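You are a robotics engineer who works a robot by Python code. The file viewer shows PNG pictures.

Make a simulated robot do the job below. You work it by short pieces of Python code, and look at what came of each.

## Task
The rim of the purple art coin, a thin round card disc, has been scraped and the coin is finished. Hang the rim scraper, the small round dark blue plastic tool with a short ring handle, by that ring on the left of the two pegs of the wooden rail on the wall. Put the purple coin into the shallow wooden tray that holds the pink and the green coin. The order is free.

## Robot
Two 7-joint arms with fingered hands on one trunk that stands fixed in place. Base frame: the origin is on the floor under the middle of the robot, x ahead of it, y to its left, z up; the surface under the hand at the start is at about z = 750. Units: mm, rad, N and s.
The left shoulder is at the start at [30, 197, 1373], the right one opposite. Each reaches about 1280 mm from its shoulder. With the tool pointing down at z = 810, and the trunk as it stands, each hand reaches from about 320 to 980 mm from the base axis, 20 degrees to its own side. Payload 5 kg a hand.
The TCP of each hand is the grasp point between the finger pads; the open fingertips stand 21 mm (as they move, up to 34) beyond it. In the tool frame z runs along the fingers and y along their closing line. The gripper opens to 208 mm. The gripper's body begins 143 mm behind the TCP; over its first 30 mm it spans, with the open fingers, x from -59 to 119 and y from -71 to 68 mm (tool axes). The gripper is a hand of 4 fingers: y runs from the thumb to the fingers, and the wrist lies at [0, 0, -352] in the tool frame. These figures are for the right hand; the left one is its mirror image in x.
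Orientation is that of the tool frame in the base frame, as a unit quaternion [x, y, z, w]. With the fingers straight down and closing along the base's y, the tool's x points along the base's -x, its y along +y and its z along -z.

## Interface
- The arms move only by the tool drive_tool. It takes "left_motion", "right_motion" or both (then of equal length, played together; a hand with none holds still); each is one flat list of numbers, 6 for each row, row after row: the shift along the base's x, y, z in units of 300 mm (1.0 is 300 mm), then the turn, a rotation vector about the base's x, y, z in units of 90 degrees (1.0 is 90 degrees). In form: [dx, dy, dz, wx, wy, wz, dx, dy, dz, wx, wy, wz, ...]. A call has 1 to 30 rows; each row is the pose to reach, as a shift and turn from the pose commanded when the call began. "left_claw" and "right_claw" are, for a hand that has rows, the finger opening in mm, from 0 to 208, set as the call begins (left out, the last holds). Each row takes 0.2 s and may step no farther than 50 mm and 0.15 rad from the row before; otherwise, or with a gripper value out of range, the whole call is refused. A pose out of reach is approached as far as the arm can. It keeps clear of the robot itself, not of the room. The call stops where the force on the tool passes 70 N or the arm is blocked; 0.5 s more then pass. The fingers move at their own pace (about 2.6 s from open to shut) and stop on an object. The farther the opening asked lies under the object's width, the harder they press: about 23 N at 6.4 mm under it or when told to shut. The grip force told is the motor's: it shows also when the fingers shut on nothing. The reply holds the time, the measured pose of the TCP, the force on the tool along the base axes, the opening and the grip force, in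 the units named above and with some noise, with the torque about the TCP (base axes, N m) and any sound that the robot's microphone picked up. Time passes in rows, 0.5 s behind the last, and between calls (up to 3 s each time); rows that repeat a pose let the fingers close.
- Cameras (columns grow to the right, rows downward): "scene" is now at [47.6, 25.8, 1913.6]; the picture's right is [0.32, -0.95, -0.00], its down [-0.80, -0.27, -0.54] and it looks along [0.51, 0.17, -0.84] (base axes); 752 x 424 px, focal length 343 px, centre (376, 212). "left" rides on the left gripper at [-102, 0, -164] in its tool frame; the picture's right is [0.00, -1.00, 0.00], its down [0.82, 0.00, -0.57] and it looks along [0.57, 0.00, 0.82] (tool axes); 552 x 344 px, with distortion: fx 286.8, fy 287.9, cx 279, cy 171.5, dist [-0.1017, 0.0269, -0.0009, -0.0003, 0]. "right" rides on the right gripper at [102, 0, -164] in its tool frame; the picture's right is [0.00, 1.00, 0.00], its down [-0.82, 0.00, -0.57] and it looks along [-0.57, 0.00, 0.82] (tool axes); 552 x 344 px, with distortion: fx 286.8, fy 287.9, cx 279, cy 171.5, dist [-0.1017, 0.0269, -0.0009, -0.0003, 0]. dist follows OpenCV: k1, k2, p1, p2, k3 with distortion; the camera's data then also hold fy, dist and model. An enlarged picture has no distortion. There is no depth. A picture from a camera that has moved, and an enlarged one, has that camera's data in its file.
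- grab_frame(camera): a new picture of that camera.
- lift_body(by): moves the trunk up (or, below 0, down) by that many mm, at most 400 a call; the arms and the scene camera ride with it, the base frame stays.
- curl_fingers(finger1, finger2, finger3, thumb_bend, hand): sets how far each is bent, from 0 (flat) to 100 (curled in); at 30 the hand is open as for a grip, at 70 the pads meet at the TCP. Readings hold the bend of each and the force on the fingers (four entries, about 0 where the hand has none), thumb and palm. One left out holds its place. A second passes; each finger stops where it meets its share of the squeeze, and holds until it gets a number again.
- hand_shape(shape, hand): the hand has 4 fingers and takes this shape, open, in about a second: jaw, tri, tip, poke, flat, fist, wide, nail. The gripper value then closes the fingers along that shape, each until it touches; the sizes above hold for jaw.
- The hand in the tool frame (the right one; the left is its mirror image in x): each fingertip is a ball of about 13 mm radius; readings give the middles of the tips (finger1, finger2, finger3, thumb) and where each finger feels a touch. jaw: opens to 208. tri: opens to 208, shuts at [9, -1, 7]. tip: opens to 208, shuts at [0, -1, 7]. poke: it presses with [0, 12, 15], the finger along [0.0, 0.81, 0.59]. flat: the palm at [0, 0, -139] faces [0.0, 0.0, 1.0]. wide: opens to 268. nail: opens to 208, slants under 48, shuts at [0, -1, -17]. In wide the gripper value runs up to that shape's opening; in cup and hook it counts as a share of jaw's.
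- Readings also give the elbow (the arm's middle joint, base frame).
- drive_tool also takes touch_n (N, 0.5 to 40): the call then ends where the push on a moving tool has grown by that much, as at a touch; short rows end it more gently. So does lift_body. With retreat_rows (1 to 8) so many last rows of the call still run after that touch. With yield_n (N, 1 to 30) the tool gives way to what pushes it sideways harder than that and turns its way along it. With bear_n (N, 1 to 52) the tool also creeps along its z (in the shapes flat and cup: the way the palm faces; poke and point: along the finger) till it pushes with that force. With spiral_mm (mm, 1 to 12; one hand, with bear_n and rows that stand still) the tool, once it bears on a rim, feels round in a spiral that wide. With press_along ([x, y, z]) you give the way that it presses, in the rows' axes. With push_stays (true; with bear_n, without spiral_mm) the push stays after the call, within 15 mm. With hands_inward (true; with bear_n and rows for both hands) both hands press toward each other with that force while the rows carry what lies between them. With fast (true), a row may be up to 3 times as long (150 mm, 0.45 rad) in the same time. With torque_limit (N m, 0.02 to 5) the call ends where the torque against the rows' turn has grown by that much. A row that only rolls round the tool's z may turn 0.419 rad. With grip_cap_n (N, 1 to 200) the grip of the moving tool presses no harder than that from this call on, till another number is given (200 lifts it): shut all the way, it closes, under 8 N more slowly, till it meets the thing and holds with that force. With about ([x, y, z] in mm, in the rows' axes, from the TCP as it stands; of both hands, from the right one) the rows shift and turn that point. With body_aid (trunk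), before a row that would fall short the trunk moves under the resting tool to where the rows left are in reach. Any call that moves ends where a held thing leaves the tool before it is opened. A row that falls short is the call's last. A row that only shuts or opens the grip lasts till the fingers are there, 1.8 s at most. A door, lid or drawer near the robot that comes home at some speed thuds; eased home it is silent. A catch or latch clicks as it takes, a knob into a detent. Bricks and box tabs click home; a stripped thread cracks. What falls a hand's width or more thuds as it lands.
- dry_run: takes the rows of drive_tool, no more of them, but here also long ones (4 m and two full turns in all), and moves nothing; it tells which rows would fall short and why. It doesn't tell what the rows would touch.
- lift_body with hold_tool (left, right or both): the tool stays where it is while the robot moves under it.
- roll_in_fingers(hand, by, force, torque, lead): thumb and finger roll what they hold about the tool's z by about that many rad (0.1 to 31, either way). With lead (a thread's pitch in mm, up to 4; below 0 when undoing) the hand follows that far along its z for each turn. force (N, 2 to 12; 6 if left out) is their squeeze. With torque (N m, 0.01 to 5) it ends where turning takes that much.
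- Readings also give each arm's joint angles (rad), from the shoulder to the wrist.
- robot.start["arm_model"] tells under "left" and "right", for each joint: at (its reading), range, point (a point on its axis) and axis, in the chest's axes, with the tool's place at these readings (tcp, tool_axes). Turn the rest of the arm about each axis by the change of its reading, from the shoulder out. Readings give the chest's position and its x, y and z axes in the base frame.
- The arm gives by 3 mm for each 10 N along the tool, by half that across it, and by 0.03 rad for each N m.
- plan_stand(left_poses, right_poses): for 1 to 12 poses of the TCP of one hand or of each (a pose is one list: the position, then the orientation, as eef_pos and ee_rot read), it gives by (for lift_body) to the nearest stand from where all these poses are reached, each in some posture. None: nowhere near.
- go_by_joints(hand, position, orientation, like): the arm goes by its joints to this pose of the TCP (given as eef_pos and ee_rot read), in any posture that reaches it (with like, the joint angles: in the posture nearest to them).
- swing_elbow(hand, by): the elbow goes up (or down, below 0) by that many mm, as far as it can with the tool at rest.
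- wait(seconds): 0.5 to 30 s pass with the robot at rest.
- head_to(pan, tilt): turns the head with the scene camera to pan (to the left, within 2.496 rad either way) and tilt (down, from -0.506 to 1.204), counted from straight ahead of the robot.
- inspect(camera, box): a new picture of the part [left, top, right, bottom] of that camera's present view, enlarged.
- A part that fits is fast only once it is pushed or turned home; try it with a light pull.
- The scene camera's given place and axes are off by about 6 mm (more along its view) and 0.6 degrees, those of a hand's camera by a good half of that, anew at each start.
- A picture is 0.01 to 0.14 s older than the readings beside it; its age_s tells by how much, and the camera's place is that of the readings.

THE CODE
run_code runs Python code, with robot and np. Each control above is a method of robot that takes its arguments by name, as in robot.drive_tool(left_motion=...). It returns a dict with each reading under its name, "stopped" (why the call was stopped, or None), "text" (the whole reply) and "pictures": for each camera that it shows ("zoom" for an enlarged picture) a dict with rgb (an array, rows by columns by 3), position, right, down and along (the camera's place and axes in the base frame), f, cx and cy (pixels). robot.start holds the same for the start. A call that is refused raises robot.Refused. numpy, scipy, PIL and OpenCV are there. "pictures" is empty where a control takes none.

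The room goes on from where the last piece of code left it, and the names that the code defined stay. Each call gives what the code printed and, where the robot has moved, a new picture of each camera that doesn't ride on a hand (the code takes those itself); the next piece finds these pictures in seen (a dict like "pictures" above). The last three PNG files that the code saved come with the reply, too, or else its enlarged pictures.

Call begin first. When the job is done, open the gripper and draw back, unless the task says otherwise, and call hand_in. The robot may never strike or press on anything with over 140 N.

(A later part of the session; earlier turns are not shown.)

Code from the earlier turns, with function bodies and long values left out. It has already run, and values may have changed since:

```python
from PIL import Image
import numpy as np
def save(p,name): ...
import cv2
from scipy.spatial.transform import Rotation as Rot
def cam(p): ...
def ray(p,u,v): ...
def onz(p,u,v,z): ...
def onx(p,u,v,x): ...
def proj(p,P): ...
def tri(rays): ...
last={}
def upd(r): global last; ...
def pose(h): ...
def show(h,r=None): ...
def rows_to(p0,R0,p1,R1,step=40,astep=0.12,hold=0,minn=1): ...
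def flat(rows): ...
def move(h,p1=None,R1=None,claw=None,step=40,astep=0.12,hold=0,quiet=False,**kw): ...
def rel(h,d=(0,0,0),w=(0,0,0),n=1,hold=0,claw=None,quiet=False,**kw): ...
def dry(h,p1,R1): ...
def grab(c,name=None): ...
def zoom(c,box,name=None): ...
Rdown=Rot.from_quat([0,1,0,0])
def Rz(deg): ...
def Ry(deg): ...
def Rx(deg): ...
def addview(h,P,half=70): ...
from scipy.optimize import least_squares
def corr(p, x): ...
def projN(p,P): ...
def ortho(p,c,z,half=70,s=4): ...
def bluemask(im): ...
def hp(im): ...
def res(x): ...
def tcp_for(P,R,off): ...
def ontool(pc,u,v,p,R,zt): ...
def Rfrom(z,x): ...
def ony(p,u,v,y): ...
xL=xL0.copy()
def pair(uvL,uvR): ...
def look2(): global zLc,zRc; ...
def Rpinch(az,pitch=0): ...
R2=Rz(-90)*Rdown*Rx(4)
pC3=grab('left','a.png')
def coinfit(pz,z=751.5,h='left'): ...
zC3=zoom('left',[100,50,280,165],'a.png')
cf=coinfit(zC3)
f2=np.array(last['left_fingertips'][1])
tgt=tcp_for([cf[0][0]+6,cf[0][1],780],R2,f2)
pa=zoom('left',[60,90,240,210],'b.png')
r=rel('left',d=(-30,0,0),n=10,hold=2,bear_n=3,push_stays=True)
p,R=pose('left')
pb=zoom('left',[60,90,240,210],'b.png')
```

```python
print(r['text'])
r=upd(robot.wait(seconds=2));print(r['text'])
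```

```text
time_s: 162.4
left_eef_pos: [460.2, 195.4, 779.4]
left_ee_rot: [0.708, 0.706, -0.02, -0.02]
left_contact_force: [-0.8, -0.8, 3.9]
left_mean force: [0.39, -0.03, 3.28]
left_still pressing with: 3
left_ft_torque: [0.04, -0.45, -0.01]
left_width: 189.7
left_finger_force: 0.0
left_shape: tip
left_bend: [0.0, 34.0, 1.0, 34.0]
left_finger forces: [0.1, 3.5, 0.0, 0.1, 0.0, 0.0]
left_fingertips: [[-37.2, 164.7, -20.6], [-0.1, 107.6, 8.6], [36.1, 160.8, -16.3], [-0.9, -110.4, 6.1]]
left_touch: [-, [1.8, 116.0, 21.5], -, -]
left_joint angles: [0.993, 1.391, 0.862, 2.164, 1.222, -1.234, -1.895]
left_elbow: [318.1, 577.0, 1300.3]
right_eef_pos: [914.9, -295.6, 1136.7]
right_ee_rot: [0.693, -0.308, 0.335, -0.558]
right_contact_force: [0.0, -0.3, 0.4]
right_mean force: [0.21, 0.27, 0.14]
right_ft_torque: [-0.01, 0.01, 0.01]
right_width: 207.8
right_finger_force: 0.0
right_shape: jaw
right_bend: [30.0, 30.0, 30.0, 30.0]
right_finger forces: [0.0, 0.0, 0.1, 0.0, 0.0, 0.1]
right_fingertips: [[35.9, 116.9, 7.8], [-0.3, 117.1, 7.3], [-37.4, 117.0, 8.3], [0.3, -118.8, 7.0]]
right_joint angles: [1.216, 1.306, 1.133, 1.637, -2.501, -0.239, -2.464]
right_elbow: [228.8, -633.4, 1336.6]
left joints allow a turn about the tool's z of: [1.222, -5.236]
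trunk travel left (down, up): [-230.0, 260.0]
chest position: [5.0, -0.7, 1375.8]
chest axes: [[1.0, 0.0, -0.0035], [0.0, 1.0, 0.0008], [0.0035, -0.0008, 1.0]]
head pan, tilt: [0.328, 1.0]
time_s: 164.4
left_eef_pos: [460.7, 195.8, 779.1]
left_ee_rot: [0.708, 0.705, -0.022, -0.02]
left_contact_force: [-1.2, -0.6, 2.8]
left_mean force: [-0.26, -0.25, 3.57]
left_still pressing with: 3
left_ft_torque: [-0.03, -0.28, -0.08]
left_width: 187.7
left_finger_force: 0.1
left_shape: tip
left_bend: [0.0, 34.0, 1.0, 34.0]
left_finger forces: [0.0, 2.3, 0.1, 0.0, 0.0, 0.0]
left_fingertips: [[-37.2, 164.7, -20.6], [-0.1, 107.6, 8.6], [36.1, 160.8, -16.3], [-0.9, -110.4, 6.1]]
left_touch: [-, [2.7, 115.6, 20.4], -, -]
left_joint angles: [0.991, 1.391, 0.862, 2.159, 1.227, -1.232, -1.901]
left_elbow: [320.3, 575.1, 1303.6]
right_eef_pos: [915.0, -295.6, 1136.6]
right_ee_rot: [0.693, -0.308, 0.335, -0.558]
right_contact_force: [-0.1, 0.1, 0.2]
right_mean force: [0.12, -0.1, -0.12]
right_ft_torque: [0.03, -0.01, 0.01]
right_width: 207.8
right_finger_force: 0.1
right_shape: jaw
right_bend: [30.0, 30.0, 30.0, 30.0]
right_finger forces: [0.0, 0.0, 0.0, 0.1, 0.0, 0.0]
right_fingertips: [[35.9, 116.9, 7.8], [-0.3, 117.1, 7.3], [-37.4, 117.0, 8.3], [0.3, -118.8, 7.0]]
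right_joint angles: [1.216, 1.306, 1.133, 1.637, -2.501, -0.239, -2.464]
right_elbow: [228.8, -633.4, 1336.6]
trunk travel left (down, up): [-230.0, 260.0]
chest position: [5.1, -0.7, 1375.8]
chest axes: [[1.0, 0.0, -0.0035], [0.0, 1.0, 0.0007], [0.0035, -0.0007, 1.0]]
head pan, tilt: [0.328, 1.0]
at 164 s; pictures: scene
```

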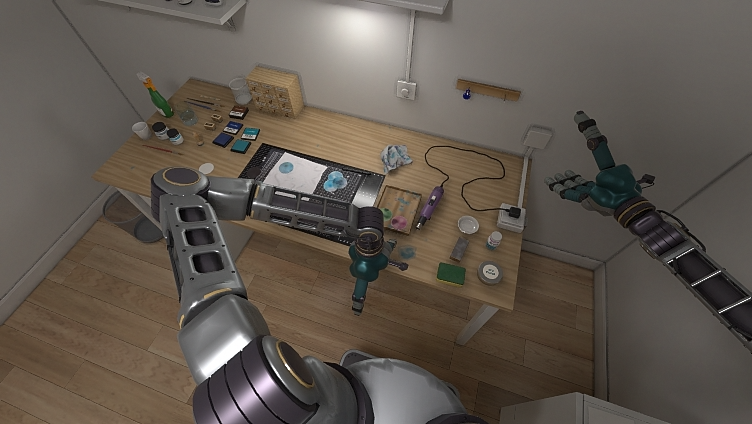

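```python
rel('left',d=(0,0,35),n=4)
R3=Rz(-90)*Rdown*Rx(-18)
f2=np.array(last['left_fingertips'][1])
tgt=tcp_for([597.5,196,785],R3,f2);print(tgt)
print(dry('left',tgt,R3));print(dry('left',tgt+[-60,0,-22],R3))
p,R=pose('left')
mid=tcp_for([585,196,805],R3,f2)
move('left',mid,R3,step=10,astep=0.06)
move('left',tgt,R3,step=10,hold=2)
r=rel('left',d=(0,0,-26),n=13,touch_n=2.5)
r=rel('left',hold=4,bear_n=3,press_along=[0,0,-1],push_stays=True)
print(last['left_touch'],last['left_fingertips'])
p,R=pose('left');print([p+R.apply(t) for t in last['left_fingertips']])
pa=zoom('left',[60,90,260,220],'a.png');print(coinfit(pa))
```

```text
t 165.8 stopped None | pos [459.4, 196.1, 813.5] rot [0.707, 0.706, -0.024, -0.024] F [0.2, -0.6, 0.8] T [0.0, 0.02, 0.0] w 190.3 grip 0.0 ff [0.1, 0.1, 0.1, 0.0, 0.1, 0.1]
[491.187 196.2   760.761]
every row is in reach
left fingertips at the last pose, as now bent (base frame): [[642.0, 159.0, 831.0], [598.0, 195.0, 786.0], [640.0, 233.0, 827.0], [390.0, 195.0, 721.0]]
every row is in reach
left fingertips at the last pose, as now bent (base frame): [[582.0, 159.0, 809.0], [538.0, 195.0, 764.0], [580.0, 233.0, 805.0], [330.0, 195.0, 699.0]]
t 167.6 stopped None | pos [480.7, 194.1, 780.3] rot [0.698, 0.699, 0.11, 0.11] F [0.5, -0.7, 0.2] T [0.02, -0.01, -0.01] w 190.4 grip 0.1 ff [0.0, 0.0, 0.1, 0.0, 0.0, 0.1]
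t 168.6 stopped None | pos [490.2, 197.0, 761.4] rot [0.698, 0.699, 0.11, 0.108] F [-0.7, 0.1, 0.5] T [-0.01, 0.01, 0.03] w 190.4 grip 0.1 ff [0.1, 0.0, 0.0, 0.1, 0.0, 0.0]
t 172.0 stopped stopped in row 13 (left hand): the force on the tool changed by as much as was asked; the commanded pose now lies on the row's line, as far along as the tool got | pos [491.3, 197.6, 738.0] rot [0.698, 0.699, 0.113, 0.111] F [0.0, -1.1, 1.1] T [0.0, -0.17, -0.02] w 190.4 grip 0.2 ff [0.0, 1.2, 0.0, 0.0, 0.0, 0.1]
t 173.4 stopped None | pos [491.2, 197.2, 736.4] rot [0.697, 0.699, 0.114, 0.112] F [-1.1, 0.0, 2.8] T [0.01, -0.34, 0.02] w 190.4 grip 0.1 ff [0.1, 3.1, 0.0, 0.1, 0.0, 0.1]
[None, [0.2, 105.6, 19.4], None, None] [[-37.2, 164.7, -20.6], [0.3, 108.4, 8.1], [36.1, 160.8, -16.3], [-0.9, -110.4, 6.1]]
[array([641.108, 160.319, 807.826]), array([596.617, 197.78 , 762.916]), array([638.526, 233.623, 802.687]), array([388.367, 196.061, 695.777])]
(array([591.697, 197.768,  31.327]), np.float64(0.6214511041009464))
at 173 s; pictures: scene, a.png
```

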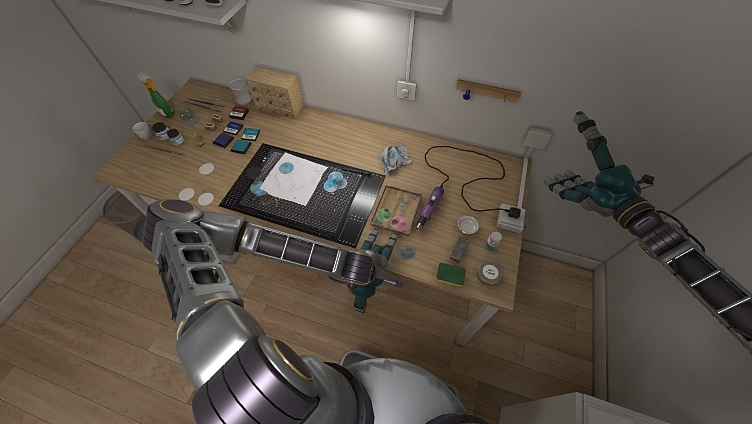

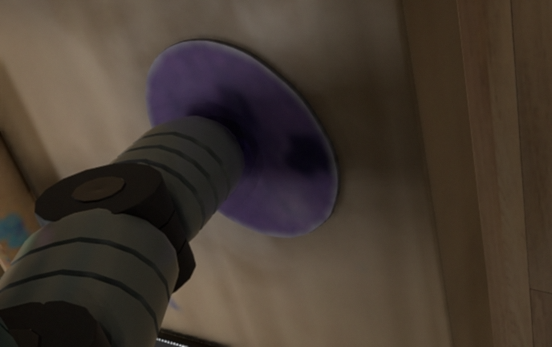

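```python
r=rel('left',d=(-25,0,0),n=10,hold=2,bear_n=3,press_along=[0,0,-1],push_stays=True)
print(last['left_touch'],last['left_mean force'])
p,R=pose('left');print([p+R.apply(t) for t in last['left_fingertips']])
pb=zoom('left',[60,90,260,220],'b.png');print(coinfit(pb))
```

```text
t 175.9 stopped None | pos [467.2, 197.1, 735.9] rot [0.697, 0.698, 0.114, 0.115] F [-0.8, -0.6, 4.1] T [0.01, -0.5, 0.0] w 190.2 grip 0.0 ff [0.1, 4.6, 0.0, 0.0, 0.0, 0.0]
[None, [-0.2, 104.2, 19.3], None, None] [0.64, 0.08, 3.42]
[array([616.714, 160.192, 808.134]), array([571.936, 197.164, 761.74 ]), array([614.308, 233.48 , 802.693]), array([364.545, 196.013, 694.827])]
(array([565.577, 196.648,  30.973]), np.float64(0.6394984326018809))
at 176 s; pictures: scene, b.png
```

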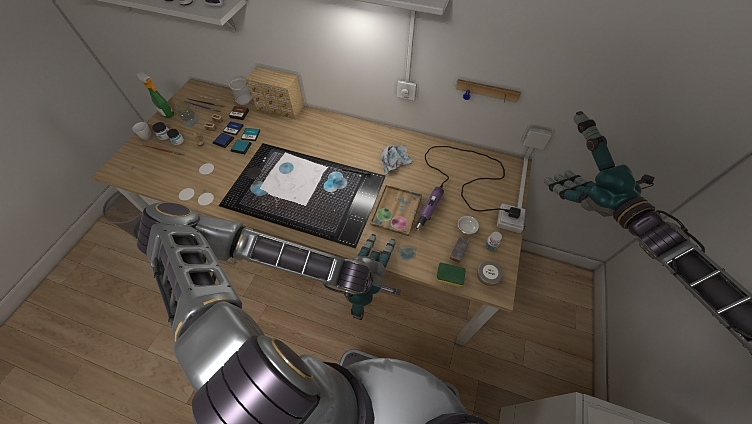

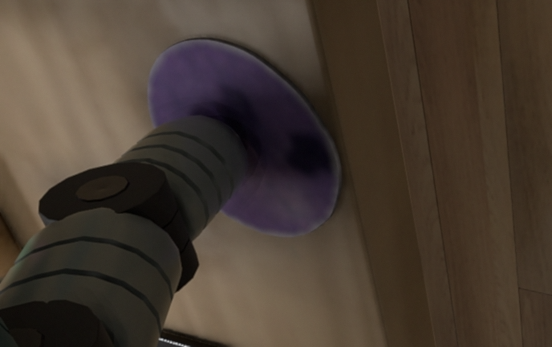

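```python
pc=corr(pb,xL)
for uv in [(308,0),(351,200),(386,346)]: print(onz(pc,*uv,750))
r=rel('left',d=(-21,0,0),n=10,hold=2,bear_n=3,press_along=[0,0,-1],push_stays=True)
print(last['left_touch'],last['left_mean force'])
p,R=pose('left');print([p+R.apply(t) for t in last['left_fingertips']])
pb=zoom('left',[60,90,260,220],'b.png');print(coinfit(pb))
im=np.asarray(pb['rgb']).copy();im=np.clip(im*1.8,0,255).astype(np.uint8);im=cv2.resize(im,None,fx=2,fy=2)
pc=corr(pb,xL)
for x_ in [530,540]:
    for y_ in range(150,250,10):
        u=proj(pc,[x_,y_,750])*2;cv2.circle(im,(int(u[0]),int(u[1])),2,(255,0,0),-1)
Image.fromarray(im).save('b.png')
```

```text
[531.766 151.589 750.   ]
[532.444 209.886 750.   ]
[531.658 268.136 750.   ]
t 178.6 stopped None | pos [444.4, 197.1, 736.0] rot [0.698, 0.698, 0.114, 0.113] F [1.5, 0.4, 4.1] T [0.03, -0.33, 0.04] w 189.7 grip 0.1 ff [0.1, 3.3, 0.0, 0.0, 0.1, 0.0]
[None, [-0.3, 104.4, 19.3], None, None] [0.51, 0.37, 3.26]
[array([594.096, 159.834, 807.67 ]), array([549.212, 198.187, 762.158]), array([591.743, 233.141, 802.458]), array([341.621, 196.234, 695.234])]
(array([544.709, 194.525,  30.801]), np.float64(0.5938461538461538))
at 179 s; pictures: scene, b.png
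```

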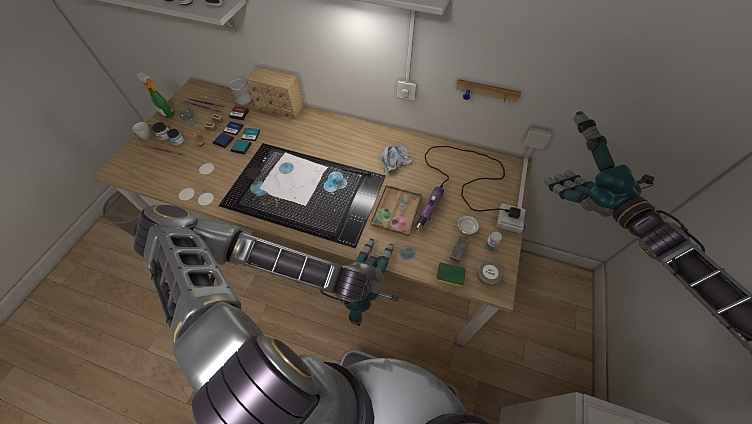

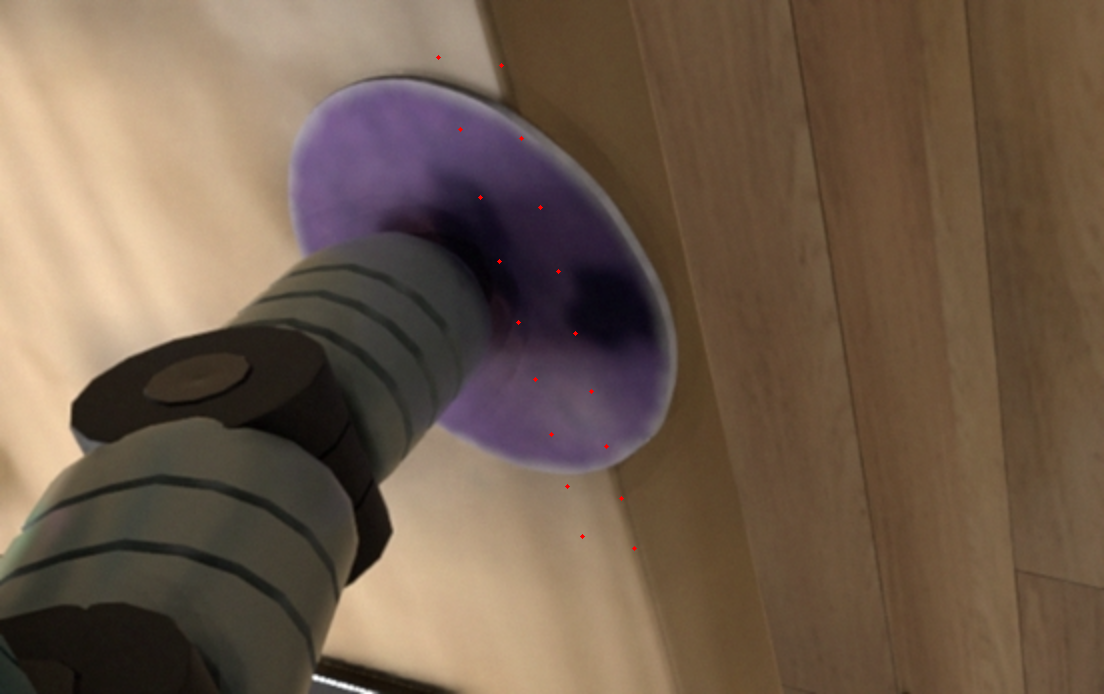

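```python
r=rel('left',d=(-7,0,0),n=7,hold=2,bear_n=3,press_along=[0,0,-1],push_stays=True)
p,R=pose('left');print([p+R.apply(t) for t in last['left_fingertips']])
pb=zoom('left',[60,90,260,220],'b.png');cf=coinfit(pb);print(cf)
im=np.asarray(pb['rgb']).copy();im=np.clip(im*1.8,0,255).astype(np.uint8);im=cv2.resize(im,None,fx=2,fy=2)
pc=corr(pb,xL)
for x_ in [530,cf[0][0]]:
    for y_ in range(150,250,10):
        u=proj(pc,[x_,y_,750])*2;cv2.circle(im,(int(u[0]),int(u[1])),2,(255,0,0),-1)
Image.fromarray(im).save('b.png')
```

```text
t 180.7 stopped None | pos [438.6, 197.2, 735.8] rot [0.696, 0.699, 0.115, 0.116] F [1.6, 0.7, 3.5] T [0.02, -0.31, 0.04] w 190.5 grip 0.0 ff [0.0, 3.1, 0.1, 0.0, 0.0, 0.0]
[array([588.014, 160.742, 808.467]), array([543.512, 198.07 , 762.122]), array([585.418, 234.021, 802.987]), array([336.064, 195.808, 694.441])]
(array([539.035, 196.016,  30.882]), np.float64(0.5203252032520326))
at 181 s; pictures: scene, b.png
```

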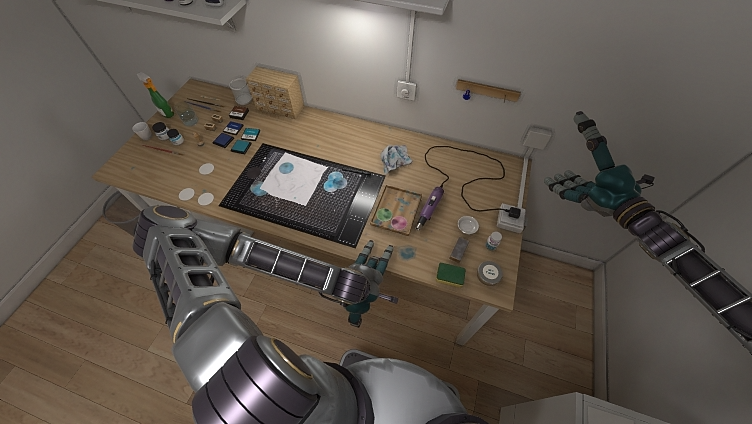

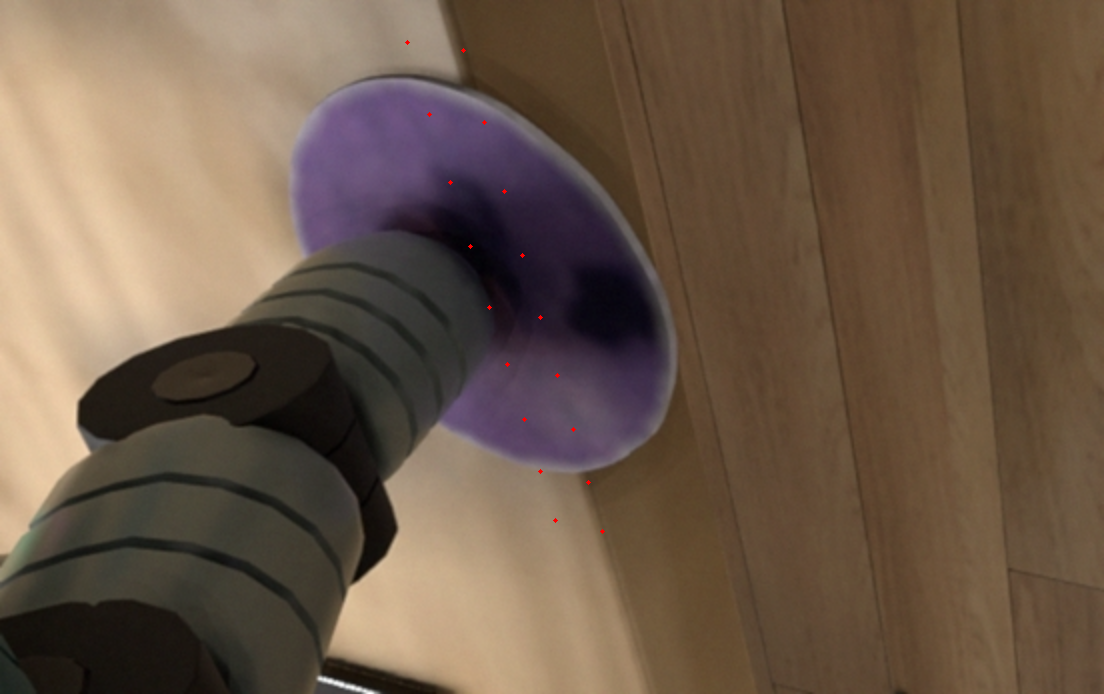

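```python
r=rel('left',d=(-2,0,0),n=3,hold=2,bear_n=3,press_along=[0,0,-1],push_stays=True)
pb=zoom('left',[60,90,260,220]);cf=coinfit(pb);print(cf,last['left_eef_pos'])
assert cf[0][0]>535
rel('left',d=(0,0,8),n=5)
rel('left',d=(0,0,60),n=5,hold=2)
pf=grab('left');u=proj(corr(pf,xL),[537,196,751])
pb=zoom('left',[u[0]-80,u[1]-55,u[0]+80,u[1]+55],'b.png');cf=coinfit(pb);print(cf)
```

```text
t 182.1 stopped None | pos [437.4, 196.2, 736.5] rot [0.697, 0.698, 0.114, 0.116] F [0.6, -0.5, 1.7] T [-0.01, -0.33, 0.04] w 189.5 grip 0.0 ff [0.1, 3.0, 0.1, 0.1, 0.0, 0.0]
(array([536.798, 194.514,  31.027]), np.float64(0.6086956521739131)) [437.4, 196.2, 736.5]
t 183.3 stopped None | pos [434.9, 196.7, 743.2] rot [0.698, 0.699, 0.111, 0.111] F [-0.3, -0.2, -0.5] T [-0.01, 0.0, 0.01] w 189.2 grip 0.0 ff [0.0, 0.1, 0.0, 0.0, 0.1, 0.0]
t 184.8 stopped None | pos [434.5, 196.5, 802.6] rot [0.698, 0.699, 0.11, 0.112] F [-0.1, 0.1, -0.3] T [-0.01, 0.04, -0.02] w 189.2 grip 0.0 ff [0.1, 0.0, 0.0, 0.0, 0.0, 0.0]
(array([534.585, 195.653,  31.213]), np.float64(0.9887640449438202))
at 185 s; pictures: scene, b.png
```

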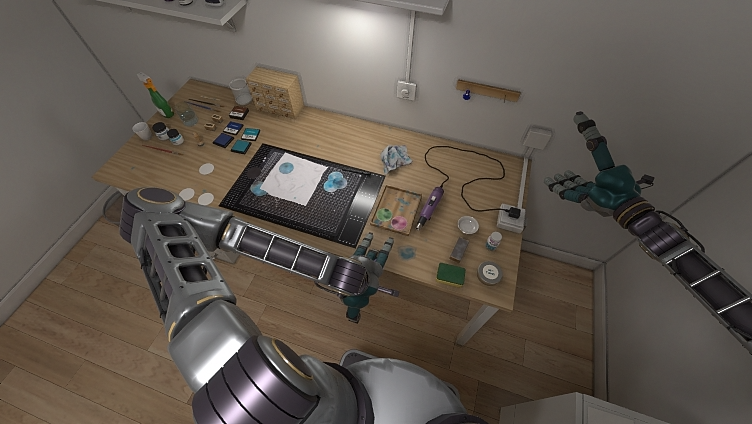

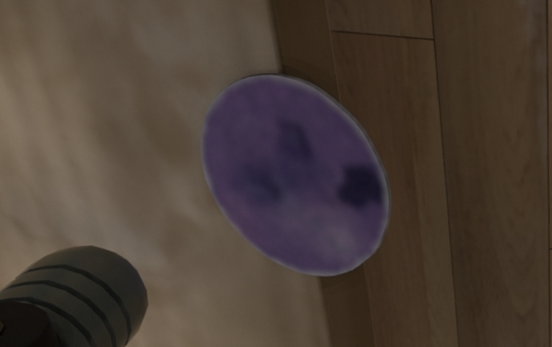

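```python
rel('left',d=(-20,0,90),n=5,claw=50)
Rq=Rpinch(-60,-5)
print(Rq.as_matrix())
Pm=np.array([420,280,860.])
print(dry('left',Pm,Rq))
print(dry('left',[511,200,751],Rq))
```

```text
t 185.9 stopped None | pos [425.5, 198.0, 847.5] rot [0.698, 0.699, 0.11, 0.112] F [-0.7, -0.1, -0.2] T [0.03, 0.01, -0.02] w 140.4 grip 0.1 ff [0.1, 0.1, 0.0, 0.0, 0.0, 0.0]
[[ 0.866 -0.044  0.498]
 [ 0.5    0.075 -0.863]
 [-0.     0.996  0.087]]
left hand would fall short: row 1, 2, 3, 4, 5, 6, 7, 8, 9 (row 1: joint 4 at its end (1 is at the shoulder); short by 9.0 mm and 0.175 rad; another posture of the arm reaches the last pose; with body_aid the robot looks for a place from which the rows are in reach)
left fingertips at the last pose, as now bent (base frame): [[373.0, 289.0, 1021.0], [423.0, 277.0, 930.0], [439.0, 322.0, 1017.0], [428.0, 267.0, 774.0]]
left hand would fall short: row 1 (row 1: joint 4 at its end (1 is at the shoulder); short by 4.0 mm and 0.105 rad; another posture of the arm reaches the last pose; with body_aid the robot looks for a place from which the rows are in reach)
left fingertips at the last pose, as now bent (base frame): [[464.0, 209.0, 912.0], [514.0, 197.0, 817.0], [530.0, 242.0, 908.0], [519.0, 188.0, 668.0]]
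at 186 s; pictures: scene
```

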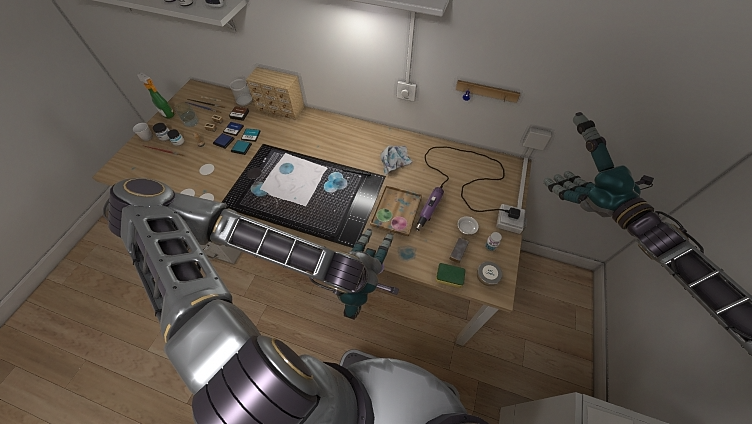

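```python
print(last['left_joint angles'],last['left_elbow'],last['chest position'])
def rows_path(h,wps,step=30,astep=0.1):
    p0,R0=pose(h);rows=[];pa,Ra=p0,R0
    for pb,Rb in wps:
        pb=np.array(pb,float);w=(Rb*Ra.inv()).as_rotvec()
        n=max(1,int(np.ceil(np.linalg.norm(pb-pa)/step)),int(np.ceil(np.linalg.norm(w)/astep)))
        for i in range(1,n+1):
            pi=pa+(pb-pa)*i/n;Ri=Rot.from_rotvec(w*i/n)*Ra
            rows.append(np.r_[(pi-p0)/300,(Ri*R0.inv()).as_rotvec()/(np.pi/2)])
        pa,Ra=pb,Rb
    return rows
def dryp(h,wps,**k):
    rows=rows_path(h,wps,**k);print(len(rows),robot.dry_run(**{h+'_motion':flat(rows)})['text'])
def path(h,wps,hold=0,claw=None,step=30,astep=0.1,**kw):
    rows=rows_path(h,wps,step,astep);rows+=[rows[-1]]*hold
    a={h+'_motion':flat(rows)}
    if claw is not None:a[h+'_claw']=claw
    r=upd(robot.drive_tool(**a,**kw));show(h);return r
p,R=pose('left')
dryp('left',[([460,380,880],R),([440,330,860],Rq),([440,310,751],Rq)],step=40,astep=0.13)
dryp('left',[([460,380,880],R),([440,330,860],Rq),([440,310,751],Rq),([511,200,751],Rq),([511,200,850],Rq)],step=60,astep=0.2)
```

```text
[1.134, 1.323, 0.791, 2.564, 0.654, -1.302, -1.531] [257.1, 618.2, 1321.4] [4.7, -1.5, 1381.1]
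21 every row is in reach
left fingertips at the last pose, as now bent (base frame): [[393.0, 319.0, 912.0], [444.0, 305.0, 789.0], [459.0, 352.0, 908.0], [447.0, 300.0, 705.0]]
20 every row is in reach
left fingertips at the last pose, as now bent (base frame): [[464.0, 209.0, 1011.0], [515.0, 195.0, 888.0], [530.0, 242.0, 1007.0], [518.0, 190.0, 804.0]]
at 187 s; pictures: scene
```

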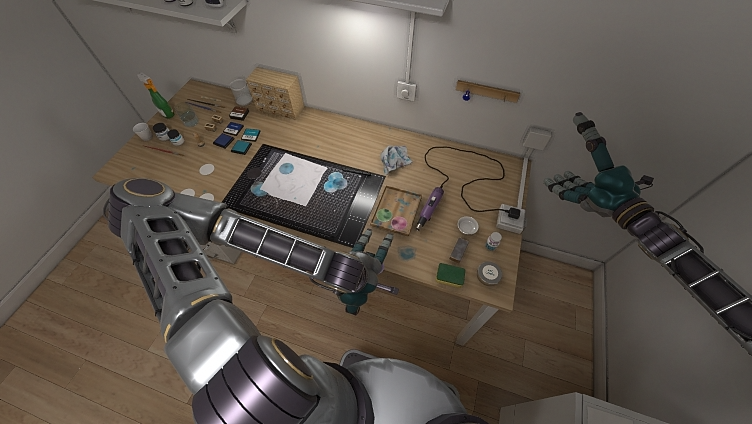

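```python
path('left',[([460,380,880],R),([440,330,860],Rq)],claw=50,step=30,astep=0.09)
print(last['left_joint angles'],last['left_elbow'])
move('left',[440,310,751],Rq,step=20,hold=2)
print(last['left_joint angles'],last['left_elbow'],last['left_fingertips'])
upd(robot.wait(seconds=0.5))
pf=grab('left','a.png')
zoom('scene',[250,200,430,320],'b.png')
```

```text
t 193.2 stopped None | pos [441.4, 328.3, 860.5] rot [0.653, 0.174, 0.191, 0.712] F [-0.2, -0.2, 0.0] T [-0.01, 0.01, 0.01] w 51.5 grip 0.0 ff [0.0, 0.0, 0.0, 0.1, 0.1, 0.0]
[1.745, 1.607, 0.775, 1.485, 0.075, 1.225, -2.522] [-23.2, 628.6, 1169.2]
t 194.9 stopped None | pos [440.9, 310.3, 750.4] rot [0.653, 0.174, 0.191, 0.712] F [-0.2, -0.1, 0.7] T [0.0, 0.01, 0.0] w 51.5 grip 0.0 ff [0.1, 0.1, 0.0, 0.0, 0.0, 0.1]
[1.665, 1.801, 0.731, 1.182, 0.037, 1.337, -2.59] [15.4, 580.8, 1085.9] [[-37.2, 164.7, -20.6], [0.2, 38.1, 8.6], [37.4, 164.3, -18.7], [-0.3, -40.6, 5.7]]
at 195 s; pictures: scene, a.png, b.png
```

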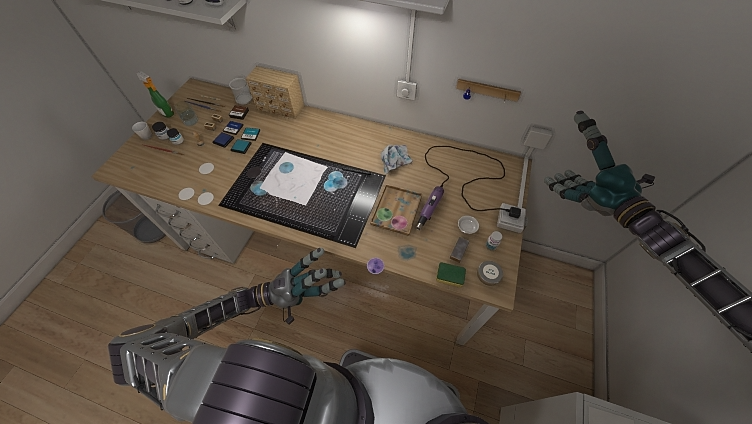

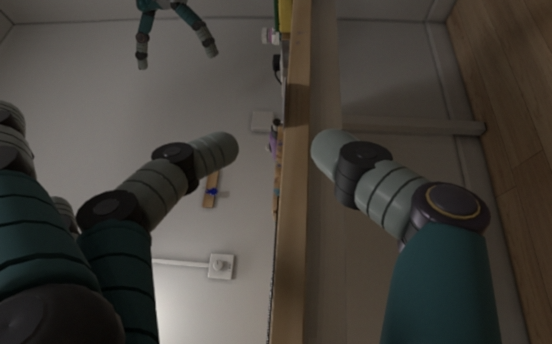

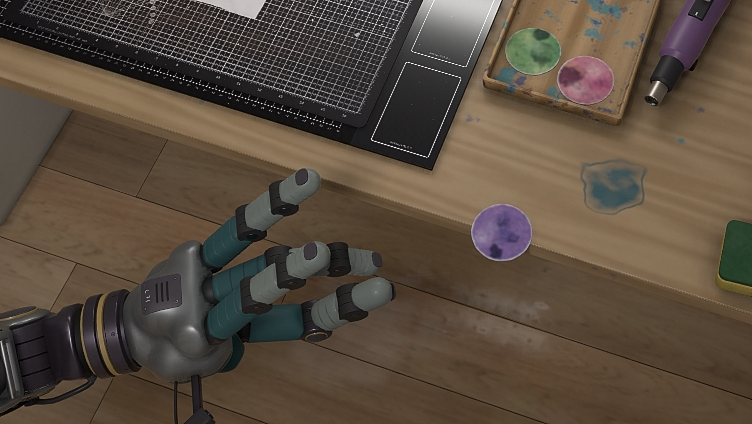

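```python
offP=np.array([0,-1.3,7.])
pin=np.array([513,195.7,750.7])
tgt=tcp_for(pin+[-32,10,0],Rq,offP)
move('left',tgt,Rq,claw=30,step=15,hold=3)
upd(robot.wait(seconds=0.5))
p,R=pose('left');print(tgt,[p+R.apply(t) for t in last['left_fingertips']],last['left_fingertips'])
za=zoom('left',[200,90,360,200],'a.png')
zoom('scene',[340,240,410,295],'b.png')
```

```text
t 198.1 stopped None | pos [477.3, 213.1, 750.6] rot [0.653, 0.176, 0.189, 0.712] F [-0.4, 0.6, 0.3] T [-0.05, -0.02, -0.04] w 29.1 grip 0.0 ff [0.1, 0.1, 0.0, 0.1, 0.2, 0.1]
[477.457 211.837 751.385] [array([428.006, 224.196, 912.303]), array([480.012, 208.349, 778.08 ]), array([492.796, 260.979, 913.87 ]), array([480.839, 205.188, 720.639])] [[-37.4, 164.0, -20.1], [-0.1, 26.9, 7.9], [37.1, 165.6, -19.5], [-0.9, -30.6, 6.1]]
at 199 s; pictures: scene, a.png, b.png
```

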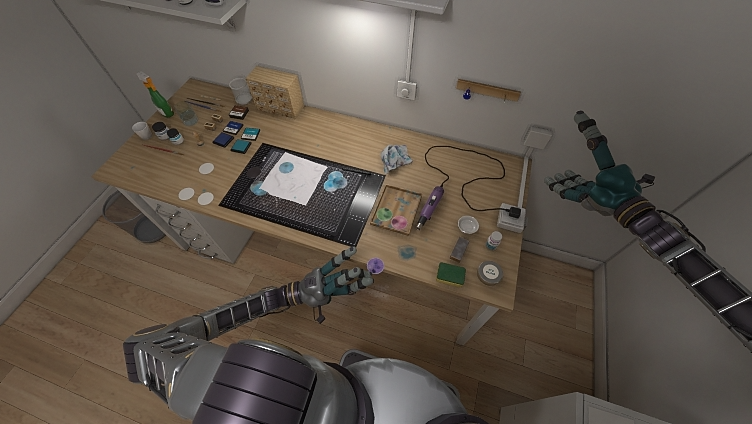

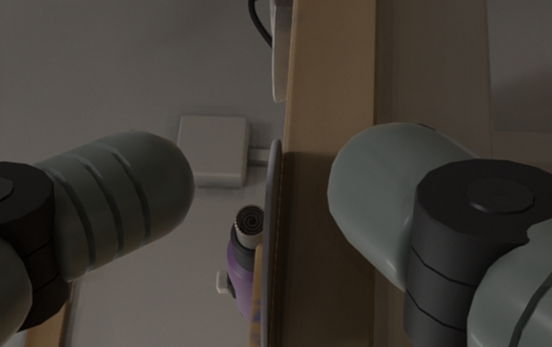

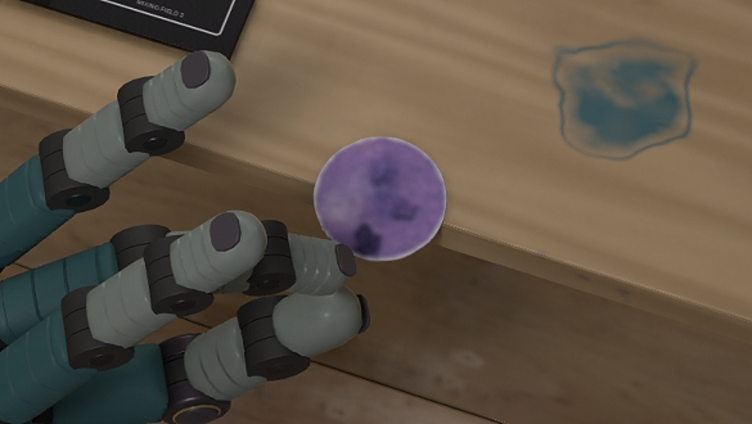

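```python
pc=corr(za,xL)
for a in [90,135,180,225,270]:
    P=np.array([534.6+31.7*np.cos(np.radians(a)),195.7+31.7*np.sin(np.radians(a)),750.7]);print(a,proj(pc,P))
print('tips',[proj(pc,p+R.apply(t)) for t in last['left_fingertips']][1::2])
tgt=tcp_for(pin,Rq,offP)+[0,0,0.3]
move('left',tgt,Rq,step=4,hold=2,touch_n=2.5)
upd(robot.wait(seconds=0.5));show('left')
p,R=pose('left');print(tgt,[p+R.apply(t) for t in last['left_fingertips']],last['left_touch'])
za=zoom('left',[200,90,360,200],'a.png')
zoom('scene',[340,240,410,295],'b.png')
```

```text
90 [259.195 355.107]
135 [257.517 290.645]
180 [262.08  194.796]
225 [269.383 139.957]
270 [274.294 154.707]
tips [array([132.639, 188.913]), array([388.244, 188.555])]
t 200.9 stopped None | pos [508.7, 200.5, 751.9] rot [0.653, 0.174, 0.195, 0.711] F [-1.2, 0.8, -0.2] T [-0.01, 0.0, 0.02] w 29.1 grip 0.1 ff [0.0, 0.1, 0.0, 0.1, 0.0, 0.0]
t 201.4 stopped None | pos [508.6, 200.6, 751.8] rot [0.653, 0.174, 0.195, 0.711] F [-0.4, 0.2, 0.0] T [-0.01, -0.01, -0.01] w 29.1 grip 0.1 ff [0.0, 0.0, 0.0, 0.0, 0.0, 0.1]
[509.457 201.837 751.685] [array([458.012, 210.732, 913.16 ]), array([511.133, 195.671, 779.283]), array([522.559, 247.909, 915.345]), array([512.416, 192.714, 721.84 ])] [None, [-0.1, 103.2, 19.0], None, None]
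at 201 s; pictures: scene, a.png, b.png
```

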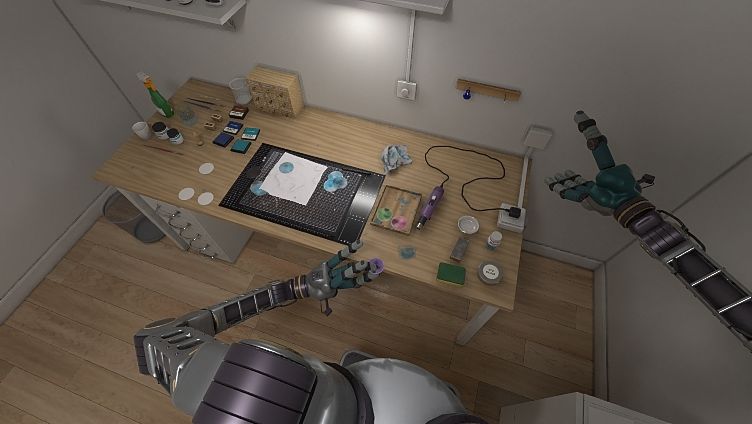

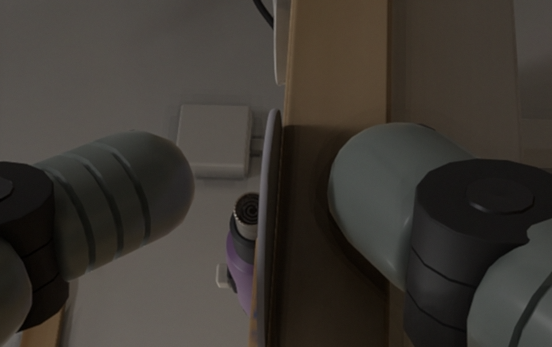

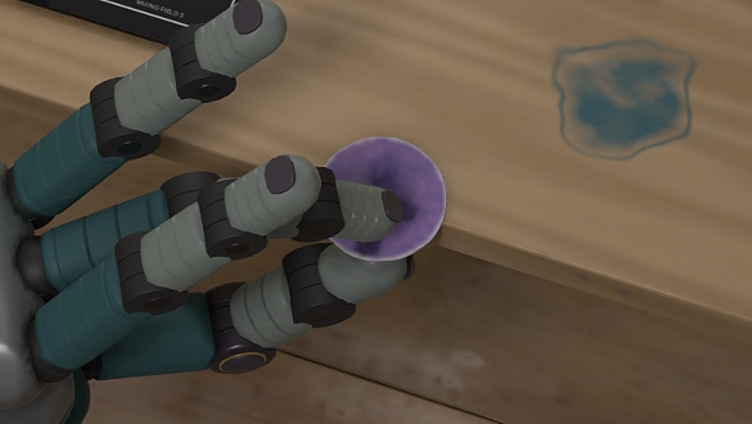

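```python
rel('left',d=(1.5,0.8,0),n=2,hold=1,touch_n=2)
rel('left',hold=3,claw=10,grip_cap_n=8)
upd(robot.wait(seconds=0.5));show('left')
p,R=pose('left');print([p+R.apply(t) for t in last['left_fingertips']])
za=zoom('left',[200,90,360,200],'a.png')
zoom('scene',[340,240,410,295],'b.png')
```

```text
t 202.2 stopped None | pos [510.6, 202.4, 752.7] rot [0.653, 0.174, 0.195, 0.711] F [0.0, 0.0, 0.0] T [0.0, 0.01, -0.02] w 29.1 grip 0.0 ff [0.0, 0.0, 0.1, 0.0, 0.1, 0.0]
t 208.0 stopped None | pos [511.7, 201.1, 751.1] rot [0.656, 0.176, 0.193, 0.708] F [0.4, -1.6, -8.4] T [0.14, 0.15, 0.0] w 18.7 grip 8.0 ff [0.1, 0.0, 0.0, 0.0, 8.9, 0.0]
t 208.7 stopped None | pos [511.7, 201.1, 751.1] rot [0.656, 0.176, 0.193, 0.708] F [1.1, -1.0, -8.6] T [0.15, 0.17, -0.01] w 18.7 grip 8.1 ff [0.1, 0.0, 0.0, 0.0, 8.8, 0.0]
[array([477.15 , 184.711, 876.07 ]), array([513.57 , 197.794, 764.232]), array([541.078, 222.781, 875.516]), array([515.985, 193.976, 724.061])]
at 209 s; pictures: scene, a.png, b.png
```

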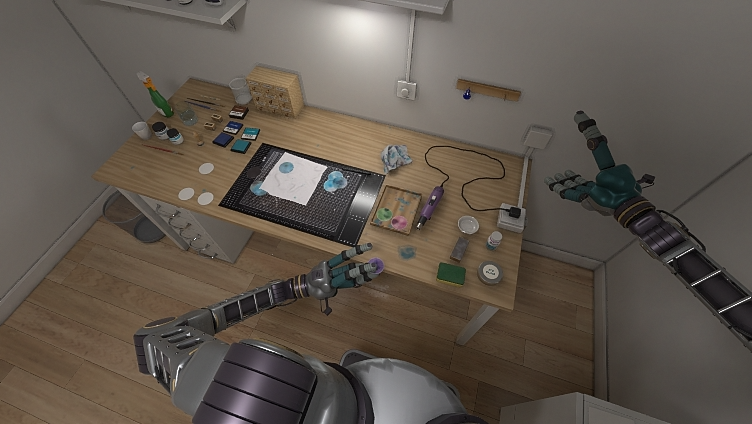

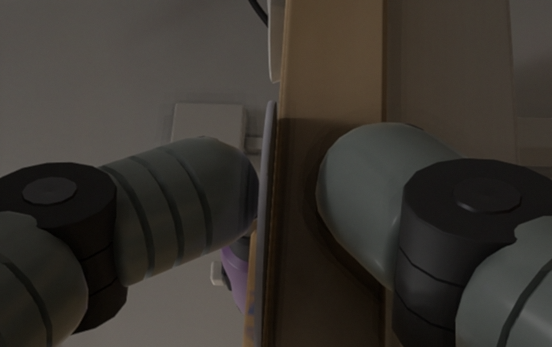

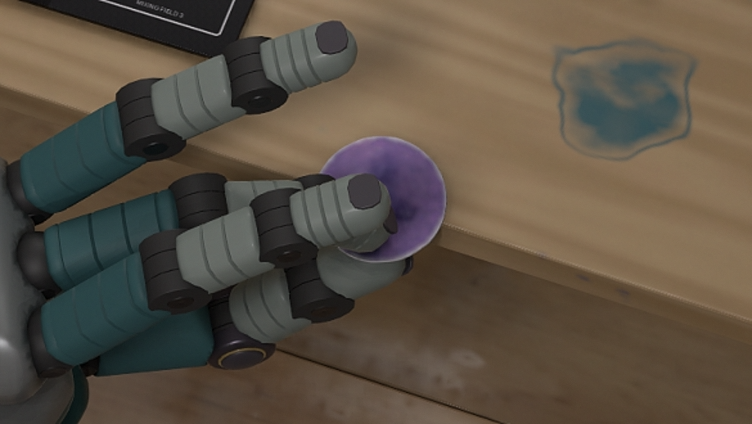

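```python
print(last['left_touch'],last['left_fingertips'])
t=last['left_touch'][3]
if t is not None: print(p+R.apply(t))
rel('left',hold=4,claw=28)
upd(robot.wait(seconds=0.5));show('left')
p,R=pose('left');print([p+R.apply(t) for t in last['left_fingertips']])
za=zoom('left',[200,90,360,200],'a.png')
zoom('scene',[340,240,410,295],'b.png')
```

```text
[None, None, None, [8.7, -30.6, 24.1]] [[-37.6, 125.0, 6.4], [0.0, 12.8, 4.8], [36.8, 124.2, 5.7], [0.0, -27.6, 6.2]]
[532.62  182.756 722.487]
t 213.2 stopped None | pos [511.4, 201.3, 751.2] rot [0.656, 0.176, 0.193, 0.708] F [0.2, -0.3, -0.1] T [0.0, 0.01, 0.0] w 28.2 grip 0.1 ff [0.0, 0.0, 0.0, 0.0, 0.0, 0.0]
t 213.7 stopped None | pos [511.5, 201.3, 751.2] rot [0.656, 0.176, 0.193, 0.708] F [0.2, -0.2, -0.1] T [-0.01, 0.0, -0.03] w 28.2 grip 0.1 ff [0.1, 0.0, 0.0, 0.0, 0.0, 0.0]
[array([462.158, 210.144, 913.222]), array([514.537, 196.677, 778.309]), array([526.4  , 247.669, 913.619]), array([515.85 , 194.088, 721.462])]
at 214 s; pictures: scene, a.png, b.png
```

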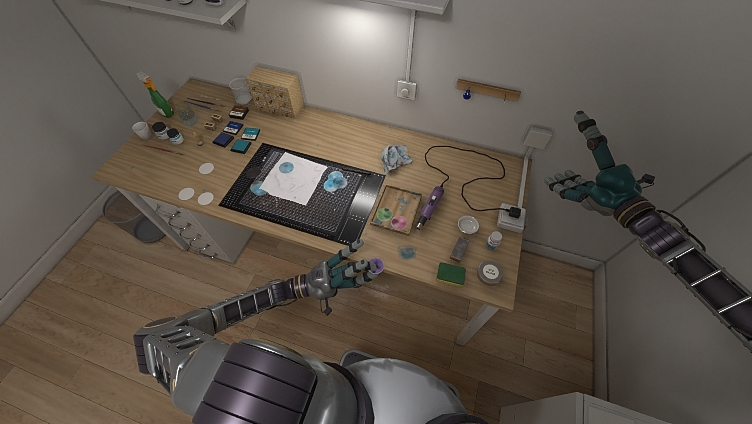

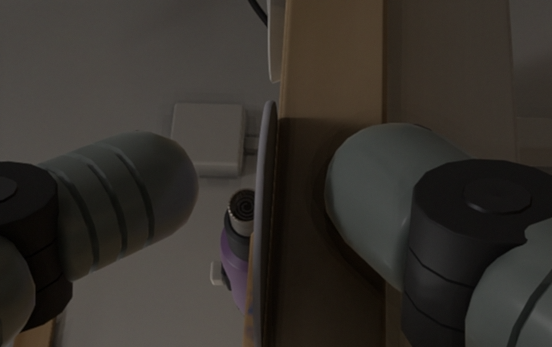

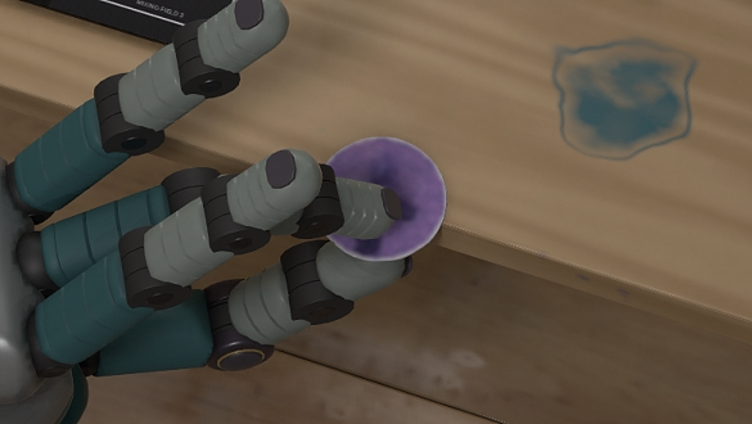

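```python
rel('left',d=(-6,0,0.8),n=3,hold=1)
Rq2=Rpinch(-68,-4)
tg=tcp_for([508,196.5,751.3],Rq2,offP)
move('left',tg,Rq2,step=3,astep=0.04,hold=2,touch_n=2.5)
upd(robot.wait(seconds=0.5))
p,R=pose('left');print([p+R.apply(t) for t in last['left_fingertips']][1::2])
rel('left',hold=3,claw=15)
upd(robot.wait(seconds=0.5));show('left')
p,R=pose('left');print([p+R.apply(t) for t in last['left_fingertips']][1::2])
za=zoom('left',[200,90,360,200],'a.png')
zoom('scene',[340,240,410,295],'b.png')
```

```text
t 214.6 stopped None | pos [504.1, 202.0, 752.9] rot [0.653, 0.177, 0.192, 0.711] F [-0.1, -0.5, -0.7] T [0.03, 0.02, 0.01] w 28.2 grip 0.2 ff [0.0, 0.0, 0.0, 0.0, 0.0, 0.0]
t 216.0 stopped None | pos [505.4, 202.0, 753.1] rot [0.668, 0.127, 0.14, 0.72] F [0.5, -1.3, -0.2] T [-0.01, 0.0, 0.03] w 28.0 grip 0.0 ff [0.0, 0.0, 0.0, 0.1, 0.0, 0.1]
[array([507.943, 197.084, 780.208]), array([508.852, 194.336, 723.36 ])]
t 218.1 stopped None | pos [505.6, 202.1, 753.1] rot [0.667, 0.128, 0.141, 0.72] F [-0.2, 0.0, 0.2] T [0.02, -0.03, 0.01] w 14.1 grip 0.1 ff [0.0, 0.1, 0.0, 0.0, 0.0, 0.0]
t 218.6 stopped None | pos [505.6, 202.1, 753.1] rot [0.667, 0.128, 0.141, 0.72] F [-0.3, 0.2, 0.0] T [-0.01, 0.01, -0.03] w 14.4 grip 0.1 ff [0.0, 0.0, 0.1, 0.0, 0.0, 0.1]
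[array([508.021, 195.095, 772.828]), array([508.652, 195.02 , 731.229])]
at 219 s; pictures: scene, a.png, b.png
```

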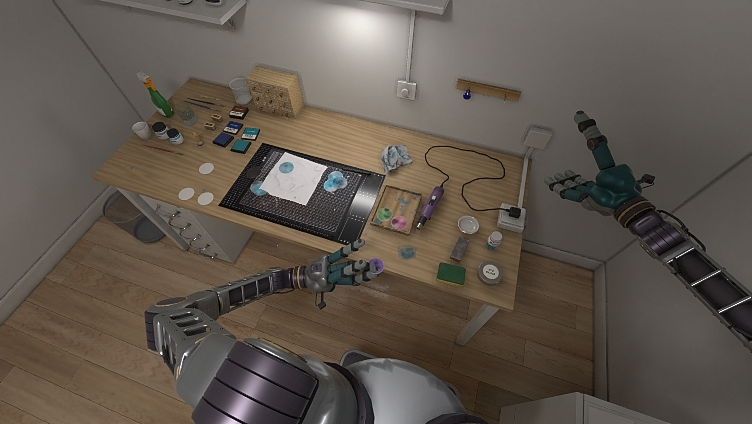

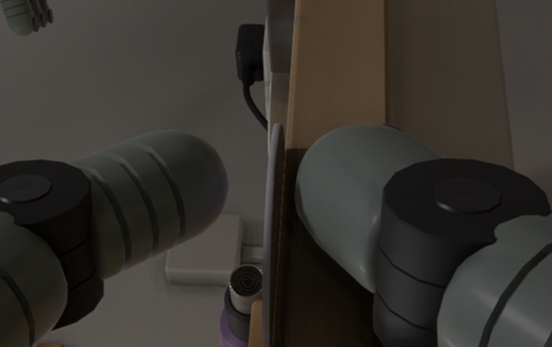

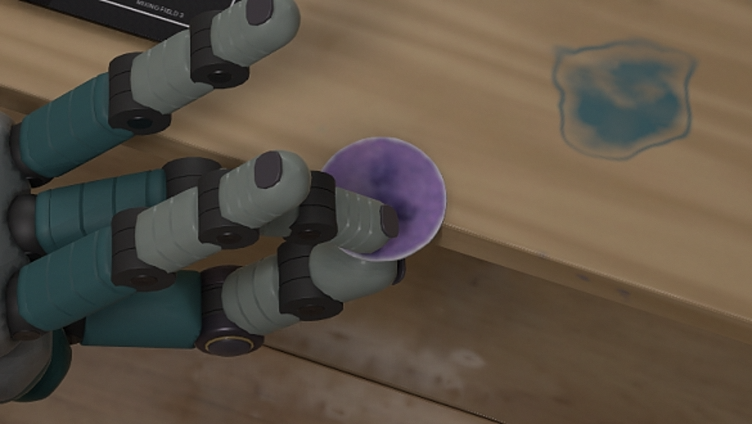

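```python
rel('left',d=(5,0.5,-1),n=5,hold=2,touch_n=2)
upd(robot.wait(seconds=0.5));show('left');print(last['left_mean force'])
p,R=pose('left');print([p+R.apply(t) for t in last['left_fingertips']][1::2])
za=zoom('left',[200,90,360,200],'a.png')
zoom('scene',[340,240,410,295],'b.png')
```

```text
t 220.2 stopped None | pos [510.0, 202.7, 750.4] rot [0.667, 0.128, 0.141, 0.72] F [-0.3, 0.7, -0.7] T [0.02, 0.0, 0.05] w 14.5 grip 0.1 ff [0.0, 0.0, 0.1, 0.1, 0.0, 0.1]
t 220.7 stopped None | pos [510.0, 202.8, 750.3] rot [0.667, 0.128, 0.141, 0.72] F [-0.5, 0.3, -0.6] T [0.0, 0.01, -0.04] w 14.5 grip 0.1 ff [0.0, 0.0, 0.0, 0.0, 0.0, 0.0]
[-0.11, -0.35, -0.01]
[array([512.421, 195.795, 770.028]), array([513.052, 195.72 , 728.429])]
at 221 s; pictures: scene, a.png, b.png
```

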